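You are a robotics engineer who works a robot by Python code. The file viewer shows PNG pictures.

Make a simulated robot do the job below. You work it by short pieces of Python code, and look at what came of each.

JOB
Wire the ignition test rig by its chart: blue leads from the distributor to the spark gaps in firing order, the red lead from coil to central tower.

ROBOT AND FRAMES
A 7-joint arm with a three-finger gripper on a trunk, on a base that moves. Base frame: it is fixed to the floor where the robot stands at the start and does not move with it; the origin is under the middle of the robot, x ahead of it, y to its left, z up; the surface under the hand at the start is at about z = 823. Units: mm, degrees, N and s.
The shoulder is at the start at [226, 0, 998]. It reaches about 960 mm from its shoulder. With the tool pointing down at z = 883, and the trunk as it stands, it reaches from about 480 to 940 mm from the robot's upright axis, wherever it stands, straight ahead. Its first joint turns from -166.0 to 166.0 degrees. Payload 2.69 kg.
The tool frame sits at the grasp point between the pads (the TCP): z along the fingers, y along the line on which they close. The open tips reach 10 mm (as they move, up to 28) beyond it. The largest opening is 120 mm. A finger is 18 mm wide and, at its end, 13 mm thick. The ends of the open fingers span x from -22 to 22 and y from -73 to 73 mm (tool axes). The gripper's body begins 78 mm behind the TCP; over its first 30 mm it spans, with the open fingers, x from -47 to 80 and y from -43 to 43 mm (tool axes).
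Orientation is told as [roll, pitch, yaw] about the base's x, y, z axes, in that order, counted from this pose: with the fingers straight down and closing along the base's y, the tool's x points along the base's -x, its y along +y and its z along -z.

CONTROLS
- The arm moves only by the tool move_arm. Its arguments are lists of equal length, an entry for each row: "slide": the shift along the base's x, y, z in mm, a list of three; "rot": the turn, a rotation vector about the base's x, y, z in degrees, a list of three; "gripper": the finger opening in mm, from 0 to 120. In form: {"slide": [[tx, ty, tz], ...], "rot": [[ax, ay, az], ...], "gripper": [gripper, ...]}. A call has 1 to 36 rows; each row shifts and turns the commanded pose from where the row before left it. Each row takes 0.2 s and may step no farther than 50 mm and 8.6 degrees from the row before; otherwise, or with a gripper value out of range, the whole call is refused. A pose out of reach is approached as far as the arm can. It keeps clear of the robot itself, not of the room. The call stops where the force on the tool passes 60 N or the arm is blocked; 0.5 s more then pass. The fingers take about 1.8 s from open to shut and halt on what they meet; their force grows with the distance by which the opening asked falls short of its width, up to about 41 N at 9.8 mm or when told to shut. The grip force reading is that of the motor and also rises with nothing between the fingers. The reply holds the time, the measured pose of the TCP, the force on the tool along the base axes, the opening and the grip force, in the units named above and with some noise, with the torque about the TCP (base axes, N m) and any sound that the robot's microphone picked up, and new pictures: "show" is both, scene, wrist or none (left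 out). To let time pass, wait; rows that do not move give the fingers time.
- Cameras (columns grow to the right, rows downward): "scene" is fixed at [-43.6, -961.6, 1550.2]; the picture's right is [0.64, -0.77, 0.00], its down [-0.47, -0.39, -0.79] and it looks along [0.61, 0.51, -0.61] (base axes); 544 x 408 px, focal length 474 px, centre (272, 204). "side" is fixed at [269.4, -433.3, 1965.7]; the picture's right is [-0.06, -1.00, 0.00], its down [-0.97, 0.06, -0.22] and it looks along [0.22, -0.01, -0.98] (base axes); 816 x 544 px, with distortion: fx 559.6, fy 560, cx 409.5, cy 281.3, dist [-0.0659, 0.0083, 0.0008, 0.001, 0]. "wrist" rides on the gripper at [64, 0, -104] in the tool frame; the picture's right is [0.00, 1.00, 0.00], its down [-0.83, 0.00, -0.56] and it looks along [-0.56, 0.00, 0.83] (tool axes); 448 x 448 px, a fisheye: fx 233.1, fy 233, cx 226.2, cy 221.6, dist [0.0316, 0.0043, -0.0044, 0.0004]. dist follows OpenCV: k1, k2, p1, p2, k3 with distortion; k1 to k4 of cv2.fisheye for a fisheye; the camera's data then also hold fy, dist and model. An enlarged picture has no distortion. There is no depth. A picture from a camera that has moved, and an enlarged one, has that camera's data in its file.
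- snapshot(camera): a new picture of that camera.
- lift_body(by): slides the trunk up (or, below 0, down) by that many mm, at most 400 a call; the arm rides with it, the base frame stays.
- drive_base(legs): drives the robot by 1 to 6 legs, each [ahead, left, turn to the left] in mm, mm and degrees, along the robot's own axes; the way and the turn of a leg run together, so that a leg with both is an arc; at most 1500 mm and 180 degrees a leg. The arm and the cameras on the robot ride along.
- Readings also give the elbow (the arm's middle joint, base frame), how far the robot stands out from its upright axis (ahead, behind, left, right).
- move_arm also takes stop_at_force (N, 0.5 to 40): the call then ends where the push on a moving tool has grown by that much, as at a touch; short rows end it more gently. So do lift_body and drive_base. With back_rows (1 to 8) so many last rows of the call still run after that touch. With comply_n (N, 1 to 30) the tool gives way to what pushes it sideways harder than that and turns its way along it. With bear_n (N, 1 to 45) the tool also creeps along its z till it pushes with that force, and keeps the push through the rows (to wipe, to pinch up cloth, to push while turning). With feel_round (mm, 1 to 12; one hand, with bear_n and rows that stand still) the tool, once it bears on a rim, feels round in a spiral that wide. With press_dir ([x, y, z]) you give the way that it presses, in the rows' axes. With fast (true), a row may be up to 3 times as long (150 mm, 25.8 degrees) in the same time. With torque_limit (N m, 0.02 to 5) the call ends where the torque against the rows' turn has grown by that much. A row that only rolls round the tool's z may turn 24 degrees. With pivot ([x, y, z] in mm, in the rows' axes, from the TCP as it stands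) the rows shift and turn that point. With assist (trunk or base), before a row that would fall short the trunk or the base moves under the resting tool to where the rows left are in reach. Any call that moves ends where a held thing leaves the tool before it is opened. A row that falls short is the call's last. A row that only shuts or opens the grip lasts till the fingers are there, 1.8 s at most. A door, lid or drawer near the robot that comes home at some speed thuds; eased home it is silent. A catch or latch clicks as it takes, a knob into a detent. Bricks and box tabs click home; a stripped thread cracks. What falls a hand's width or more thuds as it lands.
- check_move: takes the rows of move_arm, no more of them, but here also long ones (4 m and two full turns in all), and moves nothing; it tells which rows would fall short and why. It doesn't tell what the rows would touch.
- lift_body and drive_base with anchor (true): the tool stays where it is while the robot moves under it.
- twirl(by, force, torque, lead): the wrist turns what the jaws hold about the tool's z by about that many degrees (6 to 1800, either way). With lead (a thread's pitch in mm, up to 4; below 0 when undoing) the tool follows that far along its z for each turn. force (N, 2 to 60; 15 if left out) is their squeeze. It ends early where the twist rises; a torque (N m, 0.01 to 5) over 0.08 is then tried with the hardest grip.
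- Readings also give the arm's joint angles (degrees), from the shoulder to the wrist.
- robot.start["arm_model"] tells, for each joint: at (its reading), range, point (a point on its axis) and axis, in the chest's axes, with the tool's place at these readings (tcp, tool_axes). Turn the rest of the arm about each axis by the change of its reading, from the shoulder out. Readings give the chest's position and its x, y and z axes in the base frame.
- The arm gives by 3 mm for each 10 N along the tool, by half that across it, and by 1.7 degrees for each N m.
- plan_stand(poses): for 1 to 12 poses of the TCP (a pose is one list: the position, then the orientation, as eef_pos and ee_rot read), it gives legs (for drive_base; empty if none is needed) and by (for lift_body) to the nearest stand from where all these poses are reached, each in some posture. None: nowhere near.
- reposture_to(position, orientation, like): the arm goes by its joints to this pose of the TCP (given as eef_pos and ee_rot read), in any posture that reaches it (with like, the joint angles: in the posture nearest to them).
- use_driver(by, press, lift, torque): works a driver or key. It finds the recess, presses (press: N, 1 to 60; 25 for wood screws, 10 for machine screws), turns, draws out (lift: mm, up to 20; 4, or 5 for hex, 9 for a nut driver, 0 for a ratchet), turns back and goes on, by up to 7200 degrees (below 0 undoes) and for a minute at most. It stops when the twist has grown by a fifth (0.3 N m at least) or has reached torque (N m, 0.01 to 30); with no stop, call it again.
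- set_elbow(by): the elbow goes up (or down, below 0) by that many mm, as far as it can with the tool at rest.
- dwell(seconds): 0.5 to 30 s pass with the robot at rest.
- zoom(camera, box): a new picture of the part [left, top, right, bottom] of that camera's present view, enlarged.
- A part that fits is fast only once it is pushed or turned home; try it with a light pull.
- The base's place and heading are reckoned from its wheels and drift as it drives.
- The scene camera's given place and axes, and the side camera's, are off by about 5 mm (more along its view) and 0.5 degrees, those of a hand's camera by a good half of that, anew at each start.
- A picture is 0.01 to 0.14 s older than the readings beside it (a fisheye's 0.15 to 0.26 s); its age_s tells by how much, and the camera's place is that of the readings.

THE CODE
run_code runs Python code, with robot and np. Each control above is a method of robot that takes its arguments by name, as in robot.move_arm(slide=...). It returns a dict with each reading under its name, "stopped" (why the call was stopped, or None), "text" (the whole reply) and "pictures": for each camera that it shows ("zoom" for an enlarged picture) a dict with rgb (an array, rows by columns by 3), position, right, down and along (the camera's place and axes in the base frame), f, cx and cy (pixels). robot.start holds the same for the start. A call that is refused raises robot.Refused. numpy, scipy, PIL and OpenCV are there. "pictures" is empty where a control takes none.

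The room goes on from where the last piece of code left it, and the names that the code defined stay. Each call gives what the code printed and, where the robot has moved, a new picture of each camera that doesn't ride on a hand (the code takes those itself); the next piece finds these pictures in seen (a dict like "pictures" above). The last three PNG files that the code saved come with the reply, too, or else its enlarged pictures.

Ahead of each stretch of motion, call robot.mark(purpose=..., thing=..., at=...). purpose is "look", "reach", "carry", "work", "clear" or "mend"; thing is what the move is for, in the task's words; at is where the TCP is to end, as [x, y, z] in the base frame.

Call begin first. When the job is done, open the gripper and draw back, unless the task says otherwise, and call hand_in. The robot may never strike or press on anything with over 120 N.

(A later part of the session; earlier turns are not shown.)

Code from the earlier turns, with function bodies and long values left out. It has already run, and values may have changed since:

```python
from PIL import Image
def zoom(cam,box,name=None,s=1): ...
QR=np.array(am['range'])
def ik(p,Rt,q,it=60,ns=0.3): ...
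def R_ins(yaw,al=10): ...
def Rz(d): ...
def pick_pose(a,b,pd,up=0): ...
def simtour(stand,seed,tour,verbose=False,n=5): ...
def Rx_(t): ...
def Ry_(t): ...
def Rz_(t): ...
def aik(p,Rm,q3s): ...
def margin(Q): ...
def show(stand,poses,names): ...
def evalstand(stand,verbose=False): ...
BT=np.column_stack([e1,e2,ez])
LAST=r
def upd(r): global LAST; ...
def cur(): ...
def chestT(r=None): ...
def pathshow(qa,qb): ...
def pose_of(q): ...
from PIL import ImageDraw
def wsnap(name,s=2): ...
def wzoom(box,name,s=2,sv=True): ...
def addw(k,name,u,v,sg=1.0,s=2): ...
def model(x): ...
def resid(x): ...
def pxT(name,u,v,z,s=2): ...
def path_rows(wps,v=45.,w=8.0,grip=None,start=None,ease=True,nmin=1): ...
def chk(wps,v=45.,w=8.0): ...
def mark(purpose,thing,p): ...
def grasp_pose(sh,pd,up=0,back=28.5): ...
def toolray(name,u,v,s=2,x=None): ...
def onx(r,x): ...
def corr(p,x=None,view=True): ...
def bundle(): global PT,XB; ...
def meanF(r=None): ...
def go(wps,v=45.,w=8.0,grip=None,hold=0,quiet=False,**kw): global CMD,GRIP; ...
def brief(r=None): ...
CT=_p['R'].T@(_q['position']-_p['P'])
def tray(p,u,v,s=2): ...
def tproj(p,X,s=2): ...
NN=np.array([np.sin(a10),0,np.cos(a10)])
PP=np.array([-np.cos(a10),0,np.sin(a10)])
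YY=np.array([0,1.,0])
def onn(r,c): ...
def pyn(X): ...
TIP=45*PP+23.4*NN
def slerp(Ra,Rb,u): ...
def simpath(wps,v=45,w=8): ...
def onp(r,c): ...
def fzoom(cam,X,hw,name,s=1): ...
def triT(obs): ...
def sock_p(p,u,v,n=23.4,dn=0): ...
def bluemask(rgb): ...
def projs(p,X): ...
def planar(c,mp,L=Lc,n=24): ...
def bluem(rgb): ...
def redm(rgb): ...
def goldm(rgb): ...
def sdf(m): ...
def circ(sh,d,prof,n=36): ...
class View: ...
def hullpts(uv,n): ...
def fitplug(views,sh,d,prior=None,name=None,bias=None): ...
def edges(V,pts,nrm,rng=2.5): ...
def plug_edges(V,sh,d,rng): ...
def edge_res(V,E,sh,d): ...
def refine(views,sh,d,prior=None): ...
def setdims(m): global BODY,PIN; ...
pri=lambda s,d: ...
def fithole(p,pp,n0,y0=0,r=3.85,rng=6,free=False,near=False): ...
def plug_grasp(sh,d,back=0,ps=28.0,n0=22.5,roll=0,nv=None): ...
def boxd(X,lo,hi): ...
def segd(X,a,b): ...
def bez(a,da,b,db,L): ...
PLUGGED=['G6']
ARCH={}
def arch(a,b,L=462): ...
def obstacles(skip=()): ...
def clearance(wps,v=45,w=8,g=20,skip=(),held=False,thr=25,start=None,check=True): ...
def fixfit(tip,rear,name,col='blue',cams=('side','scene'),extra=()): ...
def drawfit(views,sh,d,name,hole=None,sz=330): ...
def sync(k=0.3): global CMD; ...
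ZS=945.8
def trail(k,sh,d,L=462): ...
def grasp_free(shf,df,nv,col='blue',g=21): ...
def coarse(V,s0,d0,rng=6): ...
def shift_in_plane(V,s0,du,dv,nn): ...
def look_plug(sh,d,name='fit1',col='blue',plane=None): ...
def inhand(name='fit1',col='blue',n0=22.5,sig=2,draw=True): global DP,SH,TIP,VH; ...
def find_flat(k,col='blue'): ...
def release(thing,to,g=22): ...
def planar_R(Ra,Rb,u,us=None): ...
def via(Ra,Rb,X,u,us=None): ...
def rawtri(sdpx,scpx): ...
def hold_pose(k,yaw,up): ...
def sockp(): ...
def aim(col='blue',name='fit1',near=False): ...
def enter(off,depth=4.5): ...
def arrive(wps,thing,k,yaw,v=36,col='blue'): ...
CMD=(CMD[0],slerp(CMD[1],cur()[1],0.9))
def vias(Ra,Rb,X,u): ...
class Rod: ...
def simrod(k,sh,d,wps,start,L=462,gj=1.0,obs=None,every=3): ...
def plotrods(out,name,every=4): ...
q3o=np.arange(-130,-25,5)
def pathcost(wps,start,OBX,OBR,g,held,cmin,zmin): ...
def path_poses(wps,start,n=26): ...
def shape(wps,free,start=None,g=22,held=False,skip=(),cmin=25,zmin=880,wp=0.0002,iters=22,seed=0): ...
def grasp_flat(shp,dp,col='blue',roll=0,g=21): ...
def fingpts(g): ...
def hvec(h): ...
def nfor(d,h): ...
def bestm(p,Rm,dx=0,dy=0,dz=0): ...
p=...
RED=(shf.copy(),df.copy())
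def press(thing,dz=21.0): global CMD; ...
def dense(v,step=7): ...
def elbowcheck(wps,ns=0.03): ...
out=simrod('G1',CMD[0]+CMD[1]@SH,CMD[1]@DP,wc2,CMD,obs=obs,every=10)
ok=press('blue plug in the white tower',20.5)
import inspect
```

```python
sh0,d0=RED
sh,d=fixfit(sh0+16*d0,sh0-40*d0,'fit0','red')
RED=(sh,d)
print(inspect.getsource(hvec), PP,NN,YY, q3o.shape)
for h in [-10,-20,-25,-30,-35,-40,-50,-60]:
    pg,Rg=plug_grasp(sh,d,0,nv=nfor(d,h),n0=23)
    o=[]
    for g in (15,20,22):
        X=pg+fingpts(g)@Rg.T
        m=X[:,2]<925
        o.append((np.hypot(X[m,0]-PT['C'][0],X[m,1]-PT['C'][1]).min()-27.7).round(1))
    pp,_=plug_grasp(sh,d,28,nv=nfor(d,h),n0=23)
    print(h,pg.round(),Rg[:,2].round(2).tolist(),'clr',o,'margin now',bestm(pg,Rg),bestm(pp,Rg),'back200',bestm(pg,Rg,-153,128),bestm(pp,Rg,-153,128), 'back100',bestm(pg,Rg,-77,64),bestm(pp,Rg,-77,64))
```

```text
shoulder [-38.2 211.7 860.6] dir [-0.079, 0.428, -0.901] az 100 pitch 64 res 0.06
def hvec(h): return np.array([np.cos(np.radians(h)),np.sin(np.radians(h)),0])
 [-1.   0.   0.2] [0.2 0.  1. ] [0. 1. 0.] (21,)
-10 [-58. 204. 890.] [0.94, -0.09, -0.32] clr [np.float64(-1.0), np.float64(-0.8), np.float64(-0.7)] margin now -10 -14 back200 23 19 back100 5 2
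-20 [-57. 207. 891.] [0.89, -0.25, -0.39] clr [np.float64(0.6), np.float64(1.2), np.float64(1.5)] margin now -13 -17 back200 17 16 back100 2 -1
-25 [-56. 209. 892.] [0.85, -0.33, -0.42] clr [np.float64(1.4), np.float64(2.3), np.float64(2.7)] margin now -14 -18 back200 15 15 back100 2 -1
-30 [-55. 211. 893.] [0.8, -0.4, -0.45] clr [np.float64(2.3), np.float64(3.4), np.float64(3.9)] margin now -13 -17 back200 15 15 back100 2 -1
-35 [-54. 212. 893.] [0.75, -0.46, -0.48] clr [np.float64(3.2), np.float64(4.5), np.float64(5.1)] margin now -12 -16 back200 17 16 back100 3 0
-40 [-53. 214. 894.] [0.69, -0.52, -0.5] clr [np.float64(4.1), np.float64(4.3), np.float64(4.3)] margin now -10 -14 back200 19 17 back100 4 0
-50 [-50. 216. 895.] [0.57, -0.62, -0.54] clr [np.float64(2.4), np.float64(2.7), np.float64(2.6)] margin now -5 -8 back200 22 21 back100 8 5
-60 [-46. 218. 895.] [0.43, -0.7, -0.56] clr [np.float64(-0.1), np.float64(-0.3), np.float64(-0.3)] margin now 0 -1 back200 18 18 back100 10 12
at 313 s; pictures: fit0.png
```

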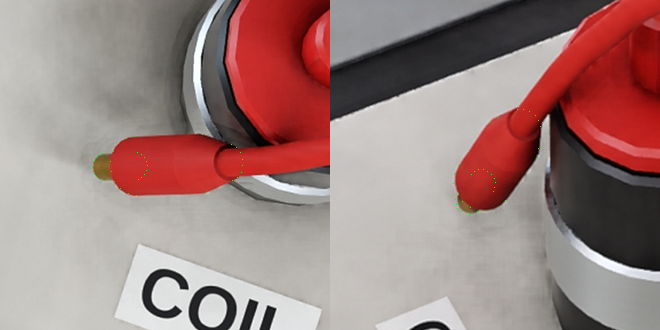

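```python
print(LAST['text'])
SH0,TIP0,DP0=SH.copy(),TIP.copy(),DP.copy()
for h in (-35,-40,-45):
    pg,Rg=plug_grasp(sh,d,0,nv=nfor(d,h),n0=23);pp,_=plug_grasp(sh,d,28,nv=nfor(d,h),n0=23)
    for dz in (-300,-200,100,150,200,250,300):
        print(h,dz,bestm(pg,Rg,0,0,dz),bestm(pp,Rg,0,0,dz),[ (y,bestm(*hold_pose('C',y,10),0,0,dz),bestm(*hold_pose('C',y,-16),0,0,dz)) for y in(-40,-30,-20,-10,0,10)])
for y in(-50,-40,-30,-20,-10,0,10):
    print(y,[ (bestm(*hold_pose('C',y,10),-.765*b,.64*b),bestm(*hold_pose('C',y,-16),-.765*b,.64*b)) for b in (150,180,200,230)])
robot.snapshot(camera='side')
zoom('side',[0,280,400,544],'za');zoom('scene',[0,100,300,408],'zb')
```

```text
clock: 313.2
eef_pos: [270.9, -741.1, 975.0]
ee_rot: [-0.2, 78.8, 158.2]
force: [-1.2, 2.3, -9.8]
mean force: [-1.01, 2.04, -7.47]
torque: [0.11, 0.22, 0.0]
opening: 15.4
gripper_force: 40.4
joint angles: [69.7, 41.1, -43.8, 123.3, -96.9, 70.3, -18.6]
elbow: [-66.6, -456.8, 742.2]
joints allow a turn about the tool's z of: [190.0, -150.0]
trunk travel left (down, up): [-574.0, 39.0]
robot x, y, heading: [-6.2, -52.6, -63.5]
stands out: [776.0, 306.0, 306.0, 306.0]
chest position: [50.1, -165.5, 996.7]
chest axes: [[0.4475, -0.8943, -0.0007], [0.8943, 0.4475, 0.0001], [0.0002, -0.0006, 1.0]]
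-35 -300 13 6 [(-40, 1, 7), (-30, 10, 17), (-20, 21, 18), (-10, 24, 20), (0, 27, 23), (10, 31, 28)]
-35 -200 2 1 [(-40, 6, 6), (-30, 7, 4), (-20, 7, 4), (-10, 9, 6), (0, 13, 10), (10, 18, 15)]
-35 100 -9 -13 [(-40, -6, -5), (-30, -9, -7), (-20, -9, -7), (-10, -6, -4), (0, -1, 0), (10, 4, 6)]
-35 150 -4 -9 [(-40, -3, -1), (-30, -5, -3), (-20, -5, -3), (-10, -3, -1), (0, 1, 3), (10, 7, 9)]
-35 200 -8 -8 [(-40, 0, 3), (-30, -1, 1), (-20, -1, 1), (-10, 1, 3), (0, 5, 8), (10, 11, 13)]
-35 250 -4 -7 [(-40, 6, 9), (-30, 4, 7), (-20, 4, 7), (-10, 6, 9), (0, 10, 13), (10, 16, 18)]
-35 300 1 -2 [(-40, 12, 16), (-30, 11, 14), (-20, 11, 14), (-10, 13, 16), (0, 16, 20), (10, 21, 25)]
-40 -300 0 -9 [(-40, 1, 7), (-30, 10, 17), (-20, 21, 18), (-10, 24, 20), (0, 27, 23), (10, 31, 28)]
-40 -200 4 0 [(-40, 6, 6), (-30, 7, 4), (-20, 7, 4), (-10, 9, 6), (0, 13, 10), (10, 18, 15)]
-40 100 -8 -12 [(-40, -6, -5), (-30, -9, -7), (-20, -9, -7), (-10, -6, -4), (0, -1, 0), (10, 4, 6)]
-40 150 -4 -8 [(-40, -3, -1), (-30, -5, -3), (-20, -5, -3), (-10, -3, -1), (0, 1, 3), (10, 7, 9)]
-40 200 1 -3 [(-40, 0, 3), (-30, -1, 1), (-20, -1, 1), (-10, 1, 3), (0, 5, 8), (10, 11, 13)]
-40 250 1 2 [(-40, 6, 9), (-30, 4, 7), (-20, 4, 7), (-10, 6, 9), (0, 10, 13), (10, 16, 18)]
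-40 300 1 -5 [(-40, 12, 16), (-30, 11, 14), (-20, 11, 14), (-10, 13, 16), (0, 16, 20), (10, 21, 25)]
-45 -300 -12 0 [(-40, 1, 7), (-30, 10, 17), (-20, 21, 18), (-10, 24, 20), (0, 27, 23), (10, 31, 28)]
-45 -200 -7 -15 [(-40, 6, 6), (-30, 7, 4), (-20, 7, 4), (-10, 9, 6), (0, 13, 10), (10, 18, 15)]
-45 100 -6 -10 [(-40, -6, -5), (-30, -9, -7), (-20, -9, -7), (-10, -6, -4), (0, -1, 0), (10, 4, 6)]
-45 150 -2 -6 [(-40, -3, -1), (-30, -5, -3), (-20, -5, -3), (-10, -3, -1), (0, 1, 3), (10, 7, 9)]
-45 200 2 -1 [(-40, 0, 3), (-30, -1, 1), (-20, -1, 1), (-10, 1, 3), (0, 5, 8), (10, 11, 13)]
-45 250 8 3 [(-40, 6, 9), (-30, 4, 7), (-20, 4, 7), (-10, 6, 9), (0, 10, 13), (10, 16, 18)]
-45 300 12 10 [(-40, 12, 16), (-30, 11, 14), (-20, 11, 14), (-10, 13, 16), (0, 16, 20), (10, 21, 25)]
-50 [(12, 14), (10, 12), (9, 11), (8, 9)]
-40 [(5, 1), (3, 2), (5, 2), (4, 2)]
-30 [(0, -4), (0, -4), (0, -4), (0, -4)]
-20 [(7, 4), (7, 5), (8, 5), (8, 6)]
-10 [(18, 18), (24, 22), (24, 23), (26, 24)]
0 [(24, 23), (29, 29), (33, 33), (40, 39)]
10 [(31, 30), (37, 36), (41, 40), (47, 47)]
at 313 s; pictures: za.png, zb.png
```

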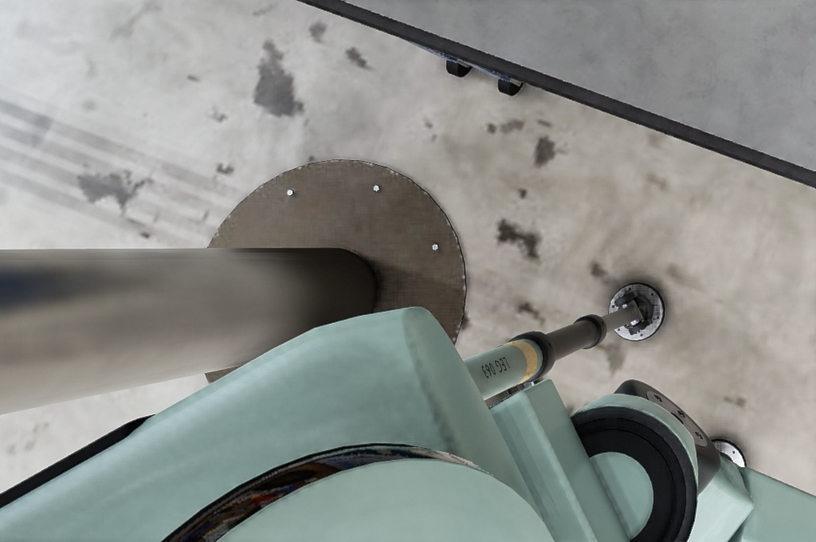

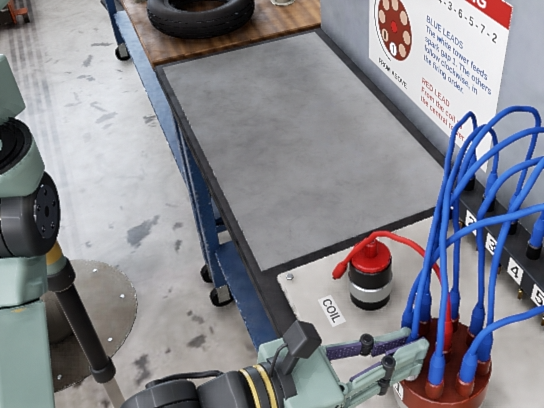

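```python
h=-37
pg,Rg=plug_grasp(sh,d,0,nv=nfor(d,h),n0=23);pp,_=plug_grasp(sh,d,28,nv=nfor(d,h),n0=23)
hd=np.radians(-63.5);ah=np.array([np.cos(hd),np.sin(hd),0]);lf=np.array([-np.sin(hd),np.cos(hd),0])
for a,l in [(-100,-80),(-130,-60),(-130,-100),(-150,-50),(-150,-80),(-170,-40),(-170,-60),(-200,0),(-200,-50)]:
    s=a*ah+l*lf;st_=BT.T@s;b=np.array([-6.2,-52.6,0])+s
    print((a,l),st_.round()[:2],'pillar',round(np.hypot(b[0]-254,b[1]-459)),'grasp',bestm(pg,Rg,*st_[:2]),bestm(pp,Rg,*st_[:2]),'ins',[(y,bestm(*hold_pose('C',y,10),*st_[:2]),bestm(*hold_pose('C',y,-16),*st_[:2])) for y in(-40,-20,-10,0,10)])
```

```text
(-100, -80) [-128.    3.] pillar 593 grasp 9 5 ins [(-40, 11, 13), (-20, 0, -4), (-10, 9, 6), (0, 14, 14), (10, 20, 19)]
(-130, -60) [-138.   38.] pillar 563 grasp 12 8 ins [(-40, 8, 8), (-20, 0, -3), (-10, 13, 11), (0, 19, 19), (10, 25, 25)]
(-130, -100) [-164.    7.] pillar 600 grasp 16 12 ins [(-40, 11, 13), (-20, 0, -4), (-10, 7, 5), (0, 20, 20), (10, 25, 25)]
(-150, -50) [-147.   58.] pillar 546 grasp 15 11 ins [(-40, 6, 5), (-20, 1, -1), (-10, 15, 13), (0, 23, 23), (10, 29, 29)]
(-150, -80) [-166.   35.] pillar 574 grasp 17 13 ins [(-40, 7, 9), (-20, 0, -4), (-10, 11, 8), (0, 23, 23), (10, 29, 29)]
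(-170, -40) [-156.   79.] pillar 530 grasp 18 13 ins [(-40, 5, 4), (-20, 3, 0), (-10, 17, 15), (0, 27, 27), (10, 34, 33)]
(-170, -60) [-169.   63.] pillar 549 grasp 19 15 ins [(-40, 5, 5), (-20, 1, -2), (-10, 14, 12), (0, 27, 27), (10, 33, 33)]
(-200, 0) [-153.  128.] pillar 482 grasp 18 16 ins [(-40, 5, 2), (-20, 8, 5), (-10, 24, 23), (0, 33, 33), (10, 41, 41)]
(-200, -50) [-185.   90.] pillar 530 grasp 19 19 ins [(-40, 6, 4), (-20, 2, 0), (-10, 17, 15), (0, 33, 33), (10, 40, 39)]
at 313 s; pictures: none, as the robot has not moved
```

```python
def simq(wps,start,q,shift,show=4):
    rows,ps=path_rows(wps,14,2.7,None,start,ease=False);c,Rh=chestT();c=c+shift;q=np.array(q,float);mm=99;we=0
    for i,(p,Rm) in enumerate(ps):
        q0=q.copy();q,err,pts=ik(Rh.T@(p-c),Rh.T@Rm,q,10,0.03);mm=min(mm,margin(q));we=max(we,err)
        if show and (i%show==0 or i==len(ps)-1): print('  ',i,p.round(),q.round().astype(int).tolist(),round(margin(q)),round(err,1),(Rh@pts[3]+c).round())
    print(' min margin',round(mm),'err',round(we,1));return q
print(QR.tolist())
hh=CMD[1][:,2]*[1,1,0];hh/=np.linalg.norm(hh)
P1=(CMD[0]-45*hh+[0,0,8],CMD[1])
q1=simq([P1],CMD,LAST['joint angles'],0,0)
for a,l in [(-170,-60),(-200,-50),(-200,0)]:
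    s=BT.T@(a*ah+l*lf);print((a,l))
    pf,_=plug_grasp(sh,d,75,nv=nfor(d,h),n0=23)
    q2=simq([(pf,Rg),(pp,Rg),(pg,Rg)],(P1[0]+s,P1[1]),q1,s)
    for yaw in(0,):
        ph,Rh_=hold_pose('C',yaw,10)
        w=[(pg+[-22,8,25],Rg),via(Rg,Rh_,[-50,205,945],0.5),via(Rg,Rh_,[-15,182,980],0.95),(ph,Rh_),(ph-[0,0,26],Rh_)]
        q3=simq(w,(pg,Rg),q2,s,2)
```

```text
[[-164.0, 164.0], [-66.0, 124.0], [-147.0, 147.0], [2.0, 147.0], [-164.0, 164.0], [-115.0, 115.0], [-172.0, 172.0]]
 min margin 22 err 0.0
(-170, -60)
   0 [-277.   63.  985.] [74, 40, -41, 125, -91, 74, -20] 22 0.0 [-672.  200.  739.]
   4 [-256.  117.  984.] [74, 38, -46, 137, -104, 73, -3] 10 0.0 [-664.  209.  729.]
   8 [-235.  160.  980.] [71, 38, -50, 145, -118, 76, 13] 2 0.0 [-648.  205.  728.]
   12 [-213.  193.  974.] [64, 40, -54, 147, -132, 81, 27] 0 37.1 [-622.  192.  736.]
   16 [-191.  217.  966.] [57, 44, -57, 147, -144, 88, 40] 0 56.5 [-589.  175.  750.]
   20 [-168.  234.  957.] [49, 48, -60, 147, -153, 95, 52] 0 37.5 [-552.  160.  771.]
   24 [-145.  244.  947.] [42, 53, -63, 146, -159, 101, 61] 1 0.0 [-515.  150.  793.]
   28 [-121.  249.  936.] [37, 58, -65, 142, -161, 105, 70] 3 0.0 [-484.  144.  817.]
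   32 [-97. 245. 924.] [35, 61, -68, 136, -161, 105, 76] 3 0.0 [-471.  138.  836.]
   36 [-72. 225. 906.] [37, 63, -72, 131, -161, 97, 78] 3 0.0 [-481.  130.  845.]
   39 [-53. 213. 894.] [37, 65, -75, 128, -161, 93, 79] 3 0.0 [-482.  126.  853.]
 min margin 0 err 56.5
   0 [-53. 213. 894.] [38, 66, -75, 128, -161, 93, 80] 3 0.0 [-483.  124.  856.]
   2 [-73. 220. 913.] [39, 68, -74, 131, -157, 96, 81] 7 0.0 [-487.  117.  871.]
   4 [-75. 220. 927.] [40, 70, -73, 133, -156, 93, 81] 8 0.0 [-496.  110.  882.]
   6 [-75. 218. 940.] [43, 71, -74, 134, -155, 88, 78] 9 0.0 [-512.  103.  889.]
   8 [-74. 215. 952.] [46, 72, -74, 134, -155, 82, 76] 9 0.0 [-529.   99.  893.]
   10 [-73. 211. 962.] [49, 72, -74, 134, -154, 76, 72] 10 0.0 [-546.   96.  896.]
   12 [-71. 207. 971.] [51, 72, -74, 134, -153, 70, 69] 11 0.0 [-562.   94.  896.]
   14 [-69. 203. 981.] [54, 73, -74, 133, -151, 63, 65] 13 0.0 [-576.   92.  900.]
   16 [-64. 198. 991.] [55, 74, -74, 131, -148, 57, 60] 16 0.0 [-586.   90.  906.]
   18 [-57. 193. 999.] [56, 75, -74, 129, -145, 50, 55] 18 0.0 [-593.   88.  914.]
   20 [ -47.  187. 1006.] [57, 77, -75, 126, -141, 43, 49] 21 0.0 [-597.   86.  924.]
   22 [ -34.  181. 1007.] [57, 79, -76, 122, -137, 36, 43] 25 0.0 [-597.   84.  935.]
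   24 [-25. 178. 988.] [57, 77, -78, 120, -137, 32, 40] 27 0.0 [-594.   86.  926.]
   25 [-25. 178. 973.] [57, 76, -80, 120, -139, 32, 40] 25 0.0 [-595.   88.  913.]
 min margin 3 err 0.0
(-200, -50)
   0 [-294.   90.  985.] [74, 40, -41, 125, -91, 74, -20] 22 0.0 [-688.  227.  739.]
   4 [-268.  140.  984.] [73, 39, -46, 136, -105, 73, -3] 11 0.0 [-678.  233.  731.]
   8 [-241.  178.  979.] [69, 39, -50, 143, -120, 75, 13] 4 0.0 [-659.  226.  732.]
   12 [-215.  207.  973.] [62, 42, -54, 147, -134, 80, 28] 0 0.0 [-631.  212.  741.]
   16 [-189.  227.  964.] [55, 45, -57, 147, -146, 87, 41] 0 3.4 [-596.  198.  756.]
   20 [-163.  240.  954.] [47, 49, -60, 145, -154, 93, 51] 2 0.0 [-559.  186.  774.]
   24 [-137.  247.  943.] [41, 53, -62, 141, -159, 98, 61] 5 0.0 [-525.  178.  795.]
   28 [-111.  249.  932.] [35, 58, -64, 135, -161, 102, 69] 3 0.0 [-494.  173.  818.]
   32 [-86. 236. 916.] [36, 60, -67, 130, -161, 97, 72] 3 0.0 [-495.  166.  830.]
   36 [-60. 217. 898.] [37, 62, -71, 124, -161, 91, 74] 3 0.0 [-498.  160.  839.]
   37 [-53. 213. 894.] [37, 63, -72, 123, -161, 90, 74] 3 0.0 [-498.  159.  841.]
 min margin 0 err 5.8
   0 [-53. 213. 894.] [37, 63, -72, 123, -161, 89, 75] 3 0.0 [-499.  157.  844.]
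   2 [-73. 220. 913.] [38, 65, -71, 127, -158, 92, 76] 6 0.0 [-504.  149.  857.]
   4 [-75. 220. 927.] [40, 67, -71, 128, -156, 90, 75] 8 0.0 [-513.  142.  868.]
   6 [-75. 218. 940.] [43, 68, -71, 129, -155, 85, 73] 9 0.0 [-528.  136.  873.]
   8 [-74. 215. 952.] [45, 69, -71, 129, -154, 79, 70] 10 0.0 [-543.  131.  877.]
   10 [-73. 211. 962.] [48, 69, -72, 129, -153, 73, 67] 11 0.0 [-558.  128.  879.]
   12 [-71. 207. 971.] [50, 69, -72, 129, -152, 67, 63] 12 0.0 [-573.  126.  880.]
   14 [-69. 203. 981.] [52, 70, -72, 128, -149, 61, 59] 15 0.0 [-585.  124.  884.]
   16 [-64. 198. 991.] [54, 71, -72, 126, -146, 54, 54] 18 0.0 [-593.  121.  892.]
   18 [-57. 193. 999.] [55, 73, -72, 123, -142, 48, 48] 22 0.0 [-599.  118.  901.]
   20 [ -47.  187. 1006.] [55, 75, -73, 120, -137, 41, 42] 27 0.0 [-603.  115.  913.]
   22 [ -34.  181. 1007.] [55, 77, -75, 116, -131, 34, 35] 31 0.0 [-602.  112.  927.]
   24 [-25. 178. 988.] [55, 76, -77, 114, -131, 31, 32] 33 0.0 [-599.  114.  920.]
   25 [-25. 178. 973.] [55, 75, -78, 114, -133, 30, 32] 31 0.0 [-600.  116.  909.]
 min margin 3 err 0.0
(-200, 0)
   0 [-262.  128.  985.] [74, 40, -41, 125, -91, 74, -20] 22 0.0 [-656.  265.  739.]
   4 [-238.  178.  983.] [74, 39, -46, 137, -107, 73, 0] 10 0.0 [-647.  272.  731.]
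   8 [-212.  212.  976.] [69, 40, -50, 144, -123, 77, 18] 3 0.0 [-627.  263.  734.]
   12 [-184.  233.  966.] [62, 43, -54, 147, -138, 83, 33] 0 0.0 [-597.  246.  746.]
   16 [-156.  244.  953.] [53, 47, -58, 145, -149, 91, 46] 2 0.0 [-559.  229.  764.]
   20 [-126.  249.  939.] [46, 51, -60, 141, -156, 97, 58] 6 0.0 [-520.  217.  785.]
   24 [-95. 243. 922.] [42, 55, -63, 135, -159, 98, 65] 5 0.0 [-499.  210.  802.]
   28 [-62. 218. 899.] [43, 56, -67, 127, -160, 90, 65] 4 0.0 [-502.  206.  807.]
   29 [-53. 213. 894.] [43, 56, -68, 126, -161, 88, 66] 3 0.0 [-501.  205.  809.]
 min margin 0 err 0.0
   0 [-53. 213. 894.] [43, 57, -68, 126, -160, 88, 66] 4 0.0 [-502.  203.  811.]
   2 [-73. 220. 913.] [44, 59, -67, 129, -157, 91, 67] 7 0.0 [-508.  195.  823.]
   4 [-75. 220. 927.] [46, 61, -67, 130, -155, 89, 66] 9 0.0 [-517.  188.  832.]
   6 [-75. 218. 940.] [48, 61, -67, 131, -154, 84, 63] 10 0.0 [-531.  184.  835.]
   8 [-74. 215. 952.] [51, 62, -67, 131, -152, 78, 60] 12 0.0 [-545.  182.  837.]
   10 [-73. 211. 962.] [53, 62, -67, 131, -150, 72, 56] 14 0.0 [-558.  181.  838.]
   12 [-71. 207. 971.] [55, 62, -67, 130, -147, 66, 51] 17 0.0 [-571.  180.  839.]
   14 [-69. 203. 981.] [57, 63, -67, 129, -143, 60, 46] 18 0.0 [-581.  178.  843.]
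   16 [-64. 198. 991.] [58, 64, -67, 126, -138, 55, 41] 21 0.0 [-588.  174.  852.]
   18 [-57. 193. 999.] [59, 66, -67, 123, -133, 49, 34] 24 0.0 [-592.  170.  862.]
   20 [ -47.  187. 1006.] [59, 68, -68, 120, -127, 43, 27] 27 0.0 [-594.  166.  874.]
   22 [ -34.  181. 1007.] [59, 70, -69, 115, -120, 37, 18] 32 0.0 [-592.  162.  886.]
   24 [-25. 178. 988.] [59, 69, -71, 113, -118, 34, 14] 34 0.0 [-590.  163.  880.]
   25 [-25. 178. 973.] [59, 68, -73, 113, -119, 33, 13] 34 0.0 [-592.  167.  871.]
 min margin 4 err 0.0
at 313 s; pictures: none, as the robot has not moved
```

```python
print(q3o)
c,Rh=chestT()
for a,l in [(-170,-60),(-200,-50),(-200,0),(-240,-40)]:
  s=BT.T@(a*ah+l*lf)
  for h in(-32,-37):
    pg,Rg=plug_grasp(sh,d,0,nv=nfor(d,h),n0=23)
    Q,E=aik(Rh.T@(pg-c-s),Rh.T@Rg,q3o);print((a,l),h)
    for i in range(0,len(q3o),2): print('   ',Q[0][i].round().astype(int).tolist(),round(margin(Q[0][i])), (Rh@(E[0][i] if np.ndim(E)==3 else E[i])+c+s).round())
```

```text
[-130 -125 -120 -115 -110 -105 -100  -95  -90  -85  -80  -75  -70  -65  -60  -55  -50  -45  -40  -35  -30]
(-170, -60) -32
    [24, 145, -130, 129, -153, 45, 160] -21 [-464.  248. 1277.]
    [32, 138, -120, 129, -150, 49, 150] -14 [-479.  207. 1251.]
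    [39, 127, -110, 129, -148, 55, 137] -3 [-496.  159. 1204.]
    [43, 112, -100, 129, -147, 64, 121] 12 [-513.  110. 1124.]
    [45, 92, -90, 129, -150, 74, 103] 14 [-521.   85. 1008.]
    [43, 72, -80, 129, -156, 83, 85] 8 [-513.  103.  889.]
    [39, 56, -70, 129, -163, 89, 69] 1 [-494.  149.  804.]
    [32, 45, -60, 129, -169, 92, 57] -5 [-476.  197.  754.]
    [24, 38, -50, 129, -174, 93, 49] -10 [-460.  238.  725.]
    [16, 33, -40, 129, -177, 94, 42] -13 [-447.  273.  709.]
    [7, 30, -30, 129, 180, 94, 36] -16 [-436.  302.  699.]
(-170, -60) -37
    [21, 145, -130, 128, -143, 47, 155] -21 [-455.  257. 1278.]
    [28, 138, -120, 128, -141, 52, 146] -14 [-466.  216. 1253.]
    [35, 128, -110, 128, -141, 59, 136] -4 [-480.  168. 1209.]
    [40, 113, -100, 128, -143, 69, 122] 11 [-493.  119. 1132.]
    [41, 94, -90, 128, -148, 80, 106] 16 [-498.   91. 1021.]
    [40, 74, -80, 128, -156, 89, 88] 8 [-490.  104.  905.]
    [35, 58, -70, 128, -165, 95, 73] -1 [-474.  147.  818.]
    [28, 47, -60, 128, -172, 97, 61] -8 [-458.  195.  765.]
    [21, 40, -50, 128, -178, 98, 52] -14 [-444.  237.  734.]
    [13, 35, -40, 128, 178, 98, 44] -14 [-432.  273.  716.]
    [4, 32, -30, 128, 174, 98, 39] -10 [-422.  304.  706.]
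(-200, -50) -32
    [26, 142, -130, 124, -154, 42, 156] -18 [-481.  258. 1265.]
    [33, 135, -120, 124, -150, 46, 146] -11 [-497.  219. 1237.]
    [39, 124, -110, 124, -148, 52, 133] 0 [-516.  174. 1189.]
    [44, 110, -100, 124, -147, 60, 117] 14 [-533.  132. 1112.]
    [45, 92, -90, 124, -150, 70, 100] 14 [-540.  111. 1006.]
    [44, 73, -80, 124, -155, 78, 83] 9 [-532.  127.  899.]
    [39, 58, -70, 124, -161, 84, 69] 3 [-514.  166.  818.]
    [33, 48, -60, 124, -166, 88, 57] -2 [-495.  210.  767.]
    [26, 40, -50, 124, -171, 89, 49] -7 [-477.  250.  737.]
    [18, 35, -40, 124, -174, 90, 42] -10 [-463.  284.  719.]
    [9, 32, -30, 124, -177, 91, 36] -13 [-450.  314.  708.]
(-200, -50) -37
    [23, 142, -130, 123, -144, 45, 151] -18 [-471.  267. 1266.]
    [30, 135, -120, 123, -142, 50, 142] -11 [-484.  228. 1239.]
    [36, 125, -110, 123, -141, 57, 131] -1 [-500.  183. 1194.]
    [40, 111, -100, 123, -143, 66, 118] 13 [-513.  140. 1120.]
    [42, 93, -90, 123, -148, 76, 103] 16 [-519.  117. 1018.]
    [40, 76, -80, 123, -155, 85, 87] 9 [-511.  128.  912.]
    [36, 61, -70, 123, -162, 90, 72] 2 [-495.  165.  831.]
    [30, 50, -60, 123, -169, 93, 61] -5 [-477.  209.  778.]
    [23, 42, -50, 123, -175, 94, 52] -11 [-462.  249.  746.]
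    [15, 37, -40, 123, -179, 95, 45] -15 [-448.  285.  726.]
    [6, 34, -30, 123, 177, 95, 39] -13 [-436.  316.  715.]
(-200, 0) -32
    [34, 143, -130, 127, -162, 39, 160] -19 [-479.  288. 1270.]
    [41, 136, -120, 127, -157, 42, 148] -12 [-501.  251. 1243.]
    [47, 126, -110, 127, -152, 47, 133] -2 [-525.  207. 1196.]
    [52, 111, -100, 127, -148, 54, 116] 13 [-549.  165. 1117.]
    [54, 92, -90, 127, -148, 64, 97] 16 [-559.  144. 1007.]
    [52, 73, -80, 127, -152, 74, 79] 12 [-549.  159.  894.]
    [47, 57, -70, 127, -157, 81, 65] 7 [-525.  198.  812.]
    [41, 46, -60, 127, -161, 85, 53] 3 [-499.  241.  761.]
    [34, 39, -50, 127, -165, 88, 45] -1 [-477.  279.  732.]
    [25, 34, -40, 127, -169, 89, 38] -5 [-458.  311.  714.]
    [17, 31, -30, 127, -171, 90, 33] -7 [-442.  338.  704.]
(-200, 0) -37
    [30, 144, -130, 126, -151, 41, 155] -20 [-469.  297. 1273.]
    [38, 137, -120, 126, -147, 45, 144] -13 [-487.  259. 1247.]
    [44, 127, -110, 126, -145, 51, 132] -3 [-508.  215. 1202.]
    [49, 112, -100, 126, -144, 60, 117] 12 [-529.  171. 1127.]
    [50, 94, -90, 126, -147, 71, 100] 17 [-538.  146. 1020.]
    [49, 75, -80, 126, -152, 80, 83] 12 [-528.  158.  908.]
    [44, 59, -70, 126, -159, 87, 68] 5 [-506.  195.  824.]
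    [38, 48, -60, 126, -165, 91, 57] -1 [-483.  238.  771.]
    [30, 41, -50, 126, -170, 93, 48] -6 [-462.  277.  739.]
    [22, 36, -40, 126, -174, 94, 41] -10 [-444.  311.  721.]
    [14, 33, -30, 126, -178, 94, 35] -14 [-428.  340.  709.]
(-240, -40) -32
    [27, 137, -130, 117, -153, 38, 151] -13 [-502.  272. 1246.]
    [34, 130, -120, 117, -150, 42, 140] -6 [-519.  235. 1216.]
    [39, 120, -110, 117, -147, 48, 127] 4 [-538.  196. 1169.]
    [43, 107, -100, 117, -146, 56, 112] 17 [-554.  161. 1097.]
    [45, 91, -90, 117, -148, 64, 96] 16 [-560.  146. 1005.]
    [43, 75, -80, 117, -153, 72, 81] 11 [-553.  157.  911.]
    [39, 62, -70, 117, -158, 78, 68] 6 [-537.  189.  837.]
    [34, 52, -60, 117, -163, 82, 58] 1 [-517.  228.  787.]
    [27, 44, -50, 117, -167, 84, 49] -3 [-499.  265.  755.]
    [19, 39, -40, 117, -171, 86, 42] -7 [-482.  299.  735.]
    [11, 36, -30, 117, -174, 86, 36] -10 [-468.  328.  722.]
(-240, -40) -37
    [24, 138, -130, 116, -143, 42, 146] -14 [-491.  281. 1248.]
    [31, 131, -120, 116, -142, 47, 136] -7 [-506.  243. 1219.]
    [36, 121, -110, 116, -141, 53, 125] 3 [-522.  204. 1173.]
    [40, 108, -100, 116, -143, 62, 113] 16 [-535.  168. 1104.]
    [42, 93, -90, 116, -147, 71, 99] 17 [-540.  150. 1014.]
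    [40, 77, -80, 116, -153, 79, 85] 11 [-534.  160.  922.]
    [36, 64, -70, 116, -160, 84, 72] 4 [-519.  190.  848.]
    [31, 53, -60, 116, -166, 87, 61] -2 [-501.  228.  796.]
    [24, 46, -50, 116, -171, 89, 52] -7 [-484.  266.  763.]
    [16, 41, -40, 116, -176, 90, 45] -12 [-468.  300.  742.]
    [9, 37, -30, 116, -180, 90, 39] -16 [-455.  331.  729.]
at 313 s; pictures: none, as the robot has not moved
```

```python
P1=(CMD[0]-45*hh+[0,0,6],CMD[1])
release('blue plug in the white tower',P1[0],20)
brief()
r=go([(CMD[0]-20*hh+[0,0,1],None),P1],v=22)
if not r['stopped']:
    h=-34
    pg,Rg=plug_grasp(sh,d,0,nv=nfor(d,h),n0=23)
    mark('reach','free plug of the red lead',pg)
    r=upd(robot.drive_base(legs=[[-200,-50,0]]));CMD=cur();print(r['text']);brief()
```

```text
t 314.0 T [-63.3   2.  975.3] F [-0.3  1.3  0. ] open 19.5 0.1 q [70, 40, -44, 123, -97, 70, -19] el [-481, 132, 740] stop None
t 315.0 T [-109.9    0.4  981.8] F [-1.1  0.7  0.2] open 19.5 0.0 q [74, 39, -41, 125, -92, 74, -20] el [-500, 141, 735] stop None
    meas-cmd [-1.5  0.5 -1.4] [-0.  -0.3 -0.1]
clock: 316.8
eef_pos: [96.6, -567.9, 981.8]
ee_rot: [0.0, 79.9, 158.5]
force: [-0.4, -0.5, 0.1]
torque: [0.02, 0.03, 0.0]
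opening: 19.5
gripper_force: 0.0
joint angles: [74.4, 39.5, -41.4, 125.2, -91.6, 73.6, -20.5]
elbow: [-208.5, -281.6, 736.5]
trunk travel left (down, up): [-574.0, 39.0]
robot x, y, heading: [-143.6, 103.8, -63.0]
stands out: [745.0, 306.0, 306.0, 316.0]
chest position: [-84.3, -8.1, 997.4]
chest axes: [[0.4495, -0.8933, 0.0003], [0.8933, 0.4495, 0.0], [-0.0001, 0.0002, 1.0]]
t 316.8 T [-292.7   90.9  981.8] F [-0.2 -0.6  0.1] open 19.5 0.0 q [74, 40, -41, 125, -92, 74, -20] el [-687, 231, 736] stop None
at 317 s; pictures: scene, side
```

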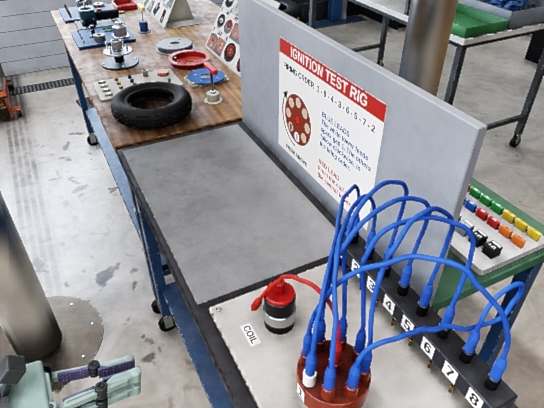

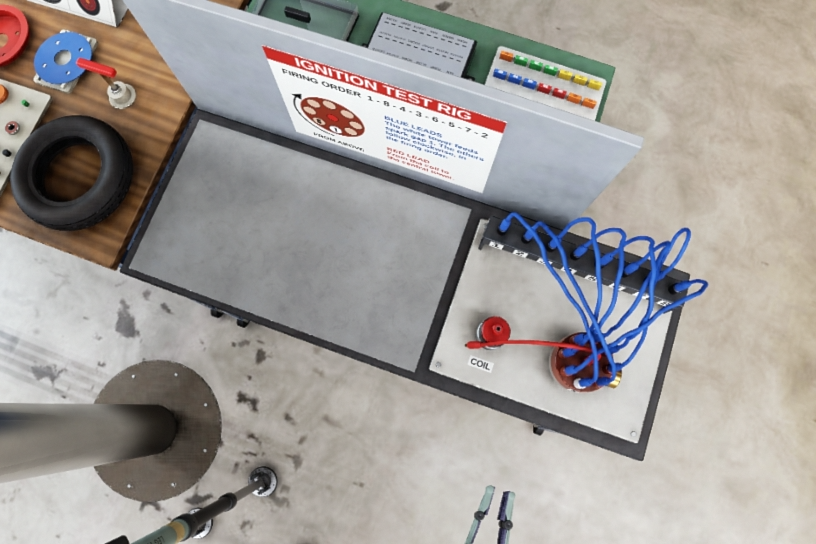

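```python
sh,d=fixfit(sh+16*d,sh-40*d,'fit0','red');RED=(sh,d)
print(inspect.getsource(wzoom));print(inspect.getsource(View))
p=robot.snapshot(camera='wrist')['pictures']['wrist'];Image.fromarray(p['rgb']).resize((896,896)).save('wa.png')
h=-34
pg,Rg=plug_grasp(sh,d,0,nv=nfor(d,h),n0=23);pp,_=plug_grasp(sh,d,28,nv=nfor(d,h),n0=23);pf,_=plug_grasp(sh,d,65,nv=nfor(d,h),n0=23)
w=[(np.array([-190,170,965.]),slerp(CMD[1],Rg,0.5)),(pf,Rg),(pp,Rg)]
ARCH_red=ARCH['red']
wr=shape(w,[0],g=24,skip=('red',),zmin=860)
clearance(wr,g=24,skip=('red',));elbowcheck(wr)
simq(wr+[(pg,Rg)],CMD,LAST['joint angles'],0)
```

```text
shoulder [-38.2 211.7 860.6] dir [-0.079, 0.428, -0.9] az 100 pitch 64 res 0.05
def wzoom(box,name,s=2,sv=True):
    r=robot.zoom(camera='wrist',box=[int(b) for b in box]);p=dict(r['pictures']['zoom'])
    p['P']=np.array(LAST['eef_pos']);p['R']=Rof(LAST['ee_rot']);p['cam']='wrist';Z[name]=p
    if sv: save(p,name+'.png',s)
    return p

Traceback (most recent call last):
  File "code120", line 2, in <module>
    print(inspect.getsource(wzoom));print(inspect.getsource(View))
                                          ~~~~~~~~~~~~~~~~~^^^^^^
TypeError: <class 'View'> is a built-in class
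at 317 s; pictures: fit0.png
```

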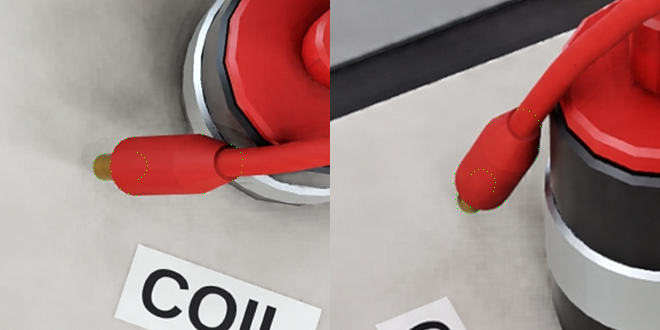

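```python
p=robot.snapshot(camera='wrist')['pictures']['wrist'];Image.fromarray(p['rgb']).resize((896,896)).save('wa.png')
h=-34
pg,Rg=plug_grasp(sh,d,0,nv=nfor(d,h),n0=23);pp,_=plug_grasp(sh,d,28,nv=nfor(d,h),n0=23);pf,_=plug_grasp(sh,d,65,nv=nfor(d,h),n0=23)
w=[(np.array([-190,170,965.]),slerp(CMD[1],Rg,0.5)),(pf,Rg),(pp,Rg)]
wr=shape(w,[0],g=24,skip=('red',),zmin=860)
clearance(wr,g=24,skip=('red',));elbowcheck(wr)
simq(wr+[(pg,Rg)],CMD,LAST['joint angles'],0)
```

```text
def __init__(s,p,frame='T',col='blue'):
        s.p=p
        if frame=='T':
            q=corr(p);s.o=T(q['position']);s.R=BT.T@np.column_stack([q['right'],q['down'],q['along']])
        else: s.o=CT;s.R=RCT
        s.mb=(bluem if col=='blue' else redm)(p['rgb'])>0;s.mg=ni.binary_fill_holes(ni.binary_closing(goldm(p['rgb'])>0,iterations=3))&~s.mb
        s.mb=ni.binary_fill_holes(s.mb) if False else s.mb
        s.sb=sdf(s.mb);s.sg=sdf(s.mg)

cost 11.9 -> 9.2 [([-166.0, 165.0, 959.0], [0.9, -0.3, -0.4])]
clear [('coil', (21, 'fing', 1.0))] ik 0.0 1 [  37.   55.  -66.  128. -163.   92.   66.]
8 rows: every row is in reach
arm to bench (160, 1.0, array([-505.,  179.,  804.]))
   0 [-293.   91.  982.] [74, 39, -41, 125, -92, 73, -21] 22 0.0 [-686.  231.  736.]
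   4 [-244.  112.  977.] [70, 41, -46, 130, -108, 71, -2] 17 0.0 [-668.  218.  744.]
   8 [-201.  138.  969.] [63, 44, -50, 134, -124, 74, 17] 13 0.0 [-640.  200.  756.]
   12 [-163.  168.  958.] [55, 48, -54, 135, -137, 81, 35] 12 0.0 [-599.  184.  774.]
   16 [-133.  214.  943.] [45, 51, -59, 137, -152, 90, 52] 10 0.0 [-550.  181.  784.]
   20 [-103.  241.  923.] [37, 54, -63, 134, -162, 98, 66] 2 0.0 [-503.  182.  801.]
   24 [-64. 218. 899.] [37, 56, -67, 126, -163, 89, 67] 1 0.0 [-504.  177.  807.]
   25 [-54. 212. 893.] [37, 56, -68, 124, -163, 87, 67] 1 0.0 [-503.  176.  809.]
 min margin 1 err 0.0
at 317 s; pictures: scene, side, wa.png
```

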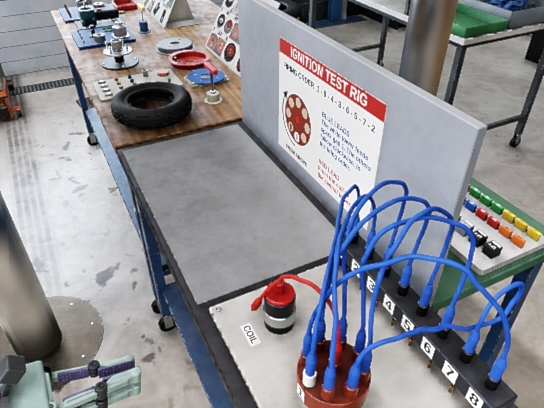

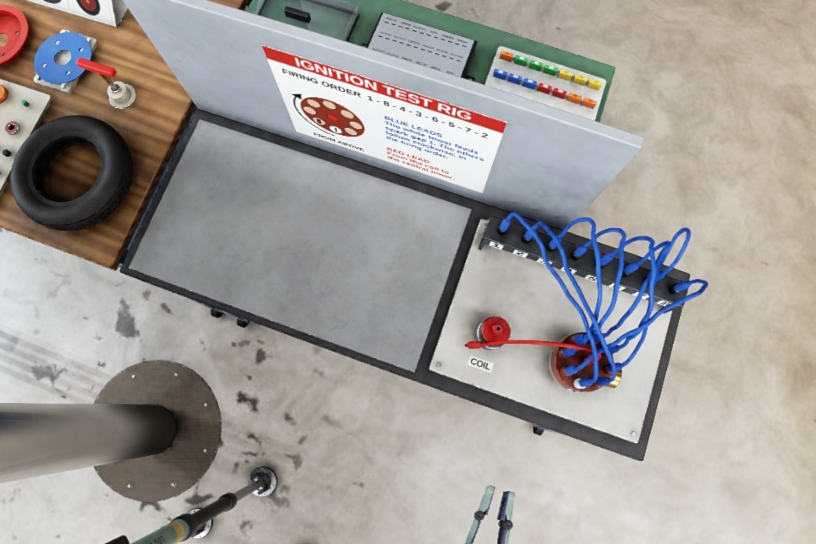

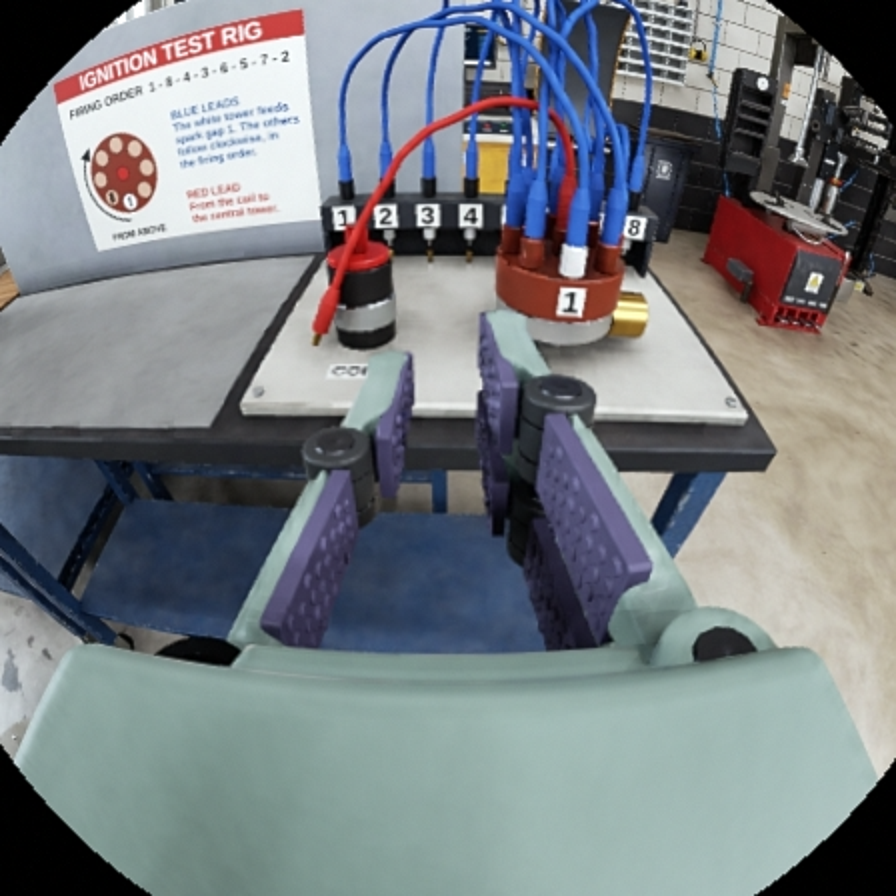

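```python
P_,R_=cur()
def seen_off(box,s,dd,col,name):
    p=wzoom(box,name,sv=False);V=View(p,'tool',col);s0=R_.T@(s-P_);d0=R_.T@dd
    vw=(s0-CT)/np.linalg.norm(s0-CT)
    pri=lambda s_,d_:[*((d_-d0)/0.02),((s_-s0)@vw)/0.5]
    best=None
    F=refine([V],s0,d0,prior=pri);F=refine([V],*F[:2],prior=pri);F=refine([V],*F[:2],prior=pri)
    drawfit([V],F[0],F[1],name,sz=400);print(name,'offset T',R_@(F[0]-s0),'view',R_@vw,'res',round(F[2],2));return R_@(F[0]-s0),R_@vw
a=seen_off([140,130,190,180],sh,d,'red','fa')
p=wzoom([255,85,320,150],'fb',sv=False);V=View(p,'tool','blue');im=Image.fromarray(p['rgb']);dr=ImageDraw.Draw(im)
for k in('T1','T2','T8','T7'):
    for t in np.arange(0,6.28,.2):
        X=np.array([PT[k][0]+9.5*np.cos(t),PT[k][1]+9.5*np.sin(t),ZS-2]);dr.point(tuple(V.pr(R_.T@(X-P_))[0]),fill=(0,255,0))
im.resize((896,896)).save('fb.png')
p=wzoom([150,110,215,180],'fc',sv=False);V=View(p,'tool','blue');im=Image.fromarray(p['rgb']);dr=ImageDraw.Draw(im)
for t in np.arange(0,6.28,.1):
  for rr,z in((9.5,ZS-2),(27.7,917),(27.7,840)):
    X=np.array([PT['C'][0]+rr*np.cos(t),PT['C'][1]+rr*np.sin(t),z]);dr.point(tuple(V.pr(R_.T@(X-P_))[0]),fill=(0,255,0))
im.resize((896,896)).save('fc.png')
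```

```text
fa offset T [ 0.7 -0.1  1.1] view [ 0.8  0.3 -0.5] res 0.04
at 317 s; pictures: fa.png, fb.png, fc.png
```

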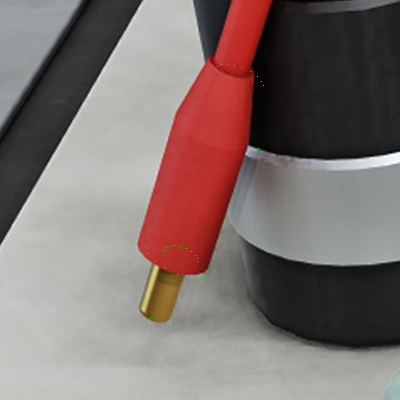

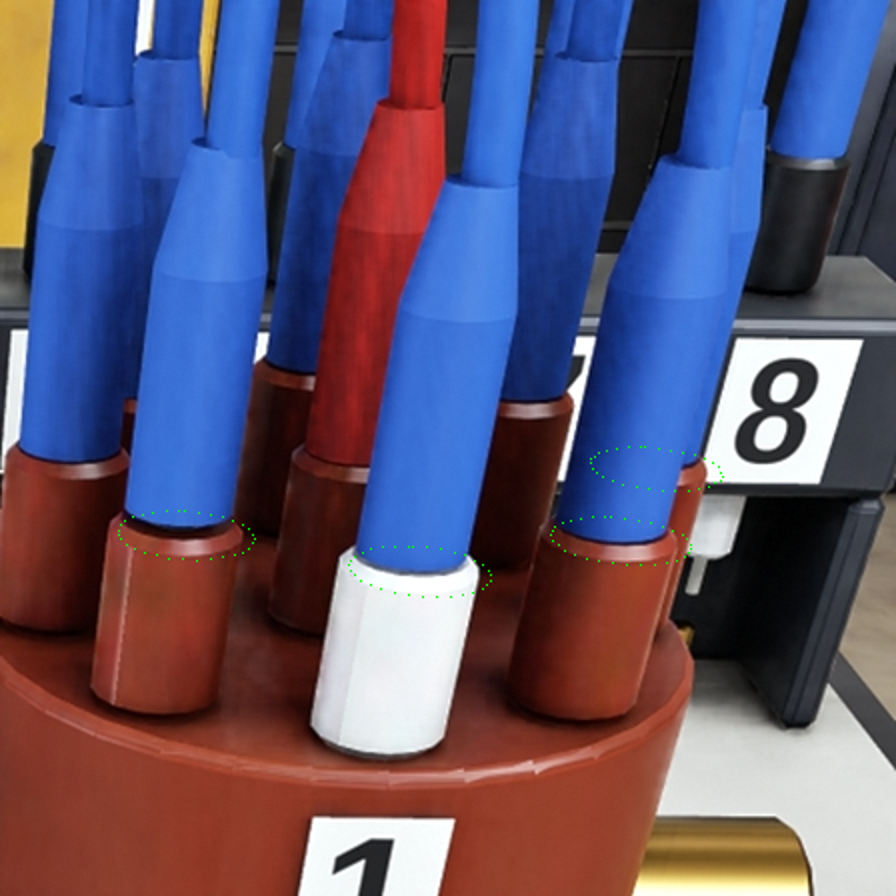

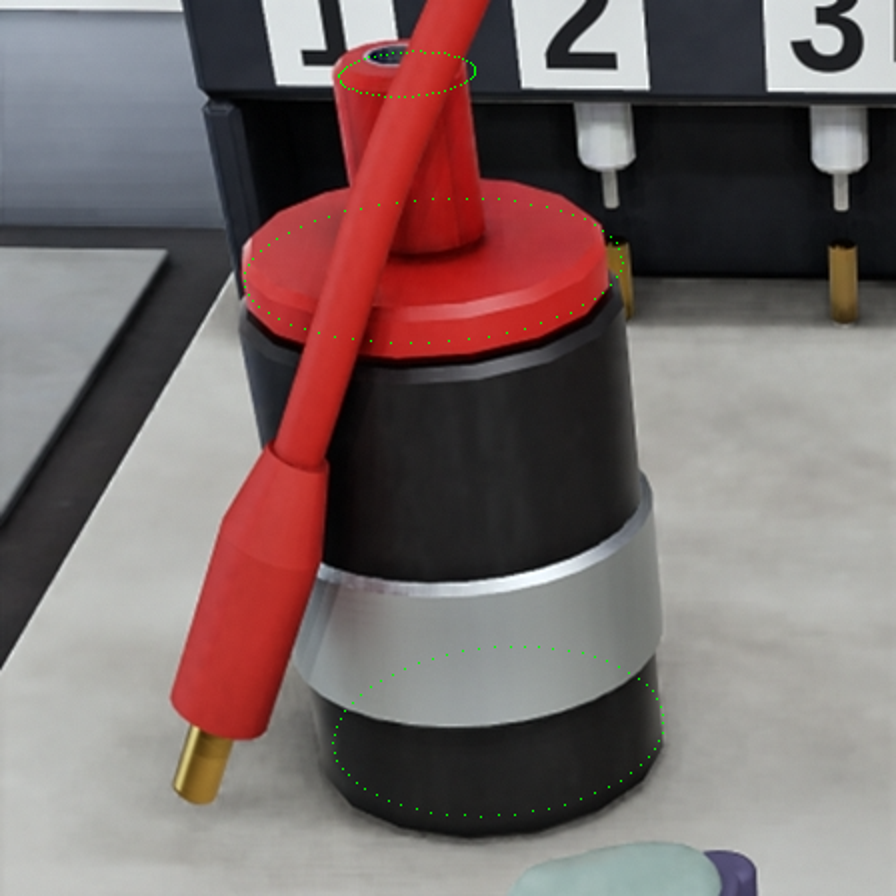

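```python
wzoom([252,108,288,144],'fa',2);wzoom([276,112,316,152],'fb',2);wzoom([165,70,245,110],'fc',2)
```

```text
at 317 s; pictures: fa.png, fb.png, fc.png
```

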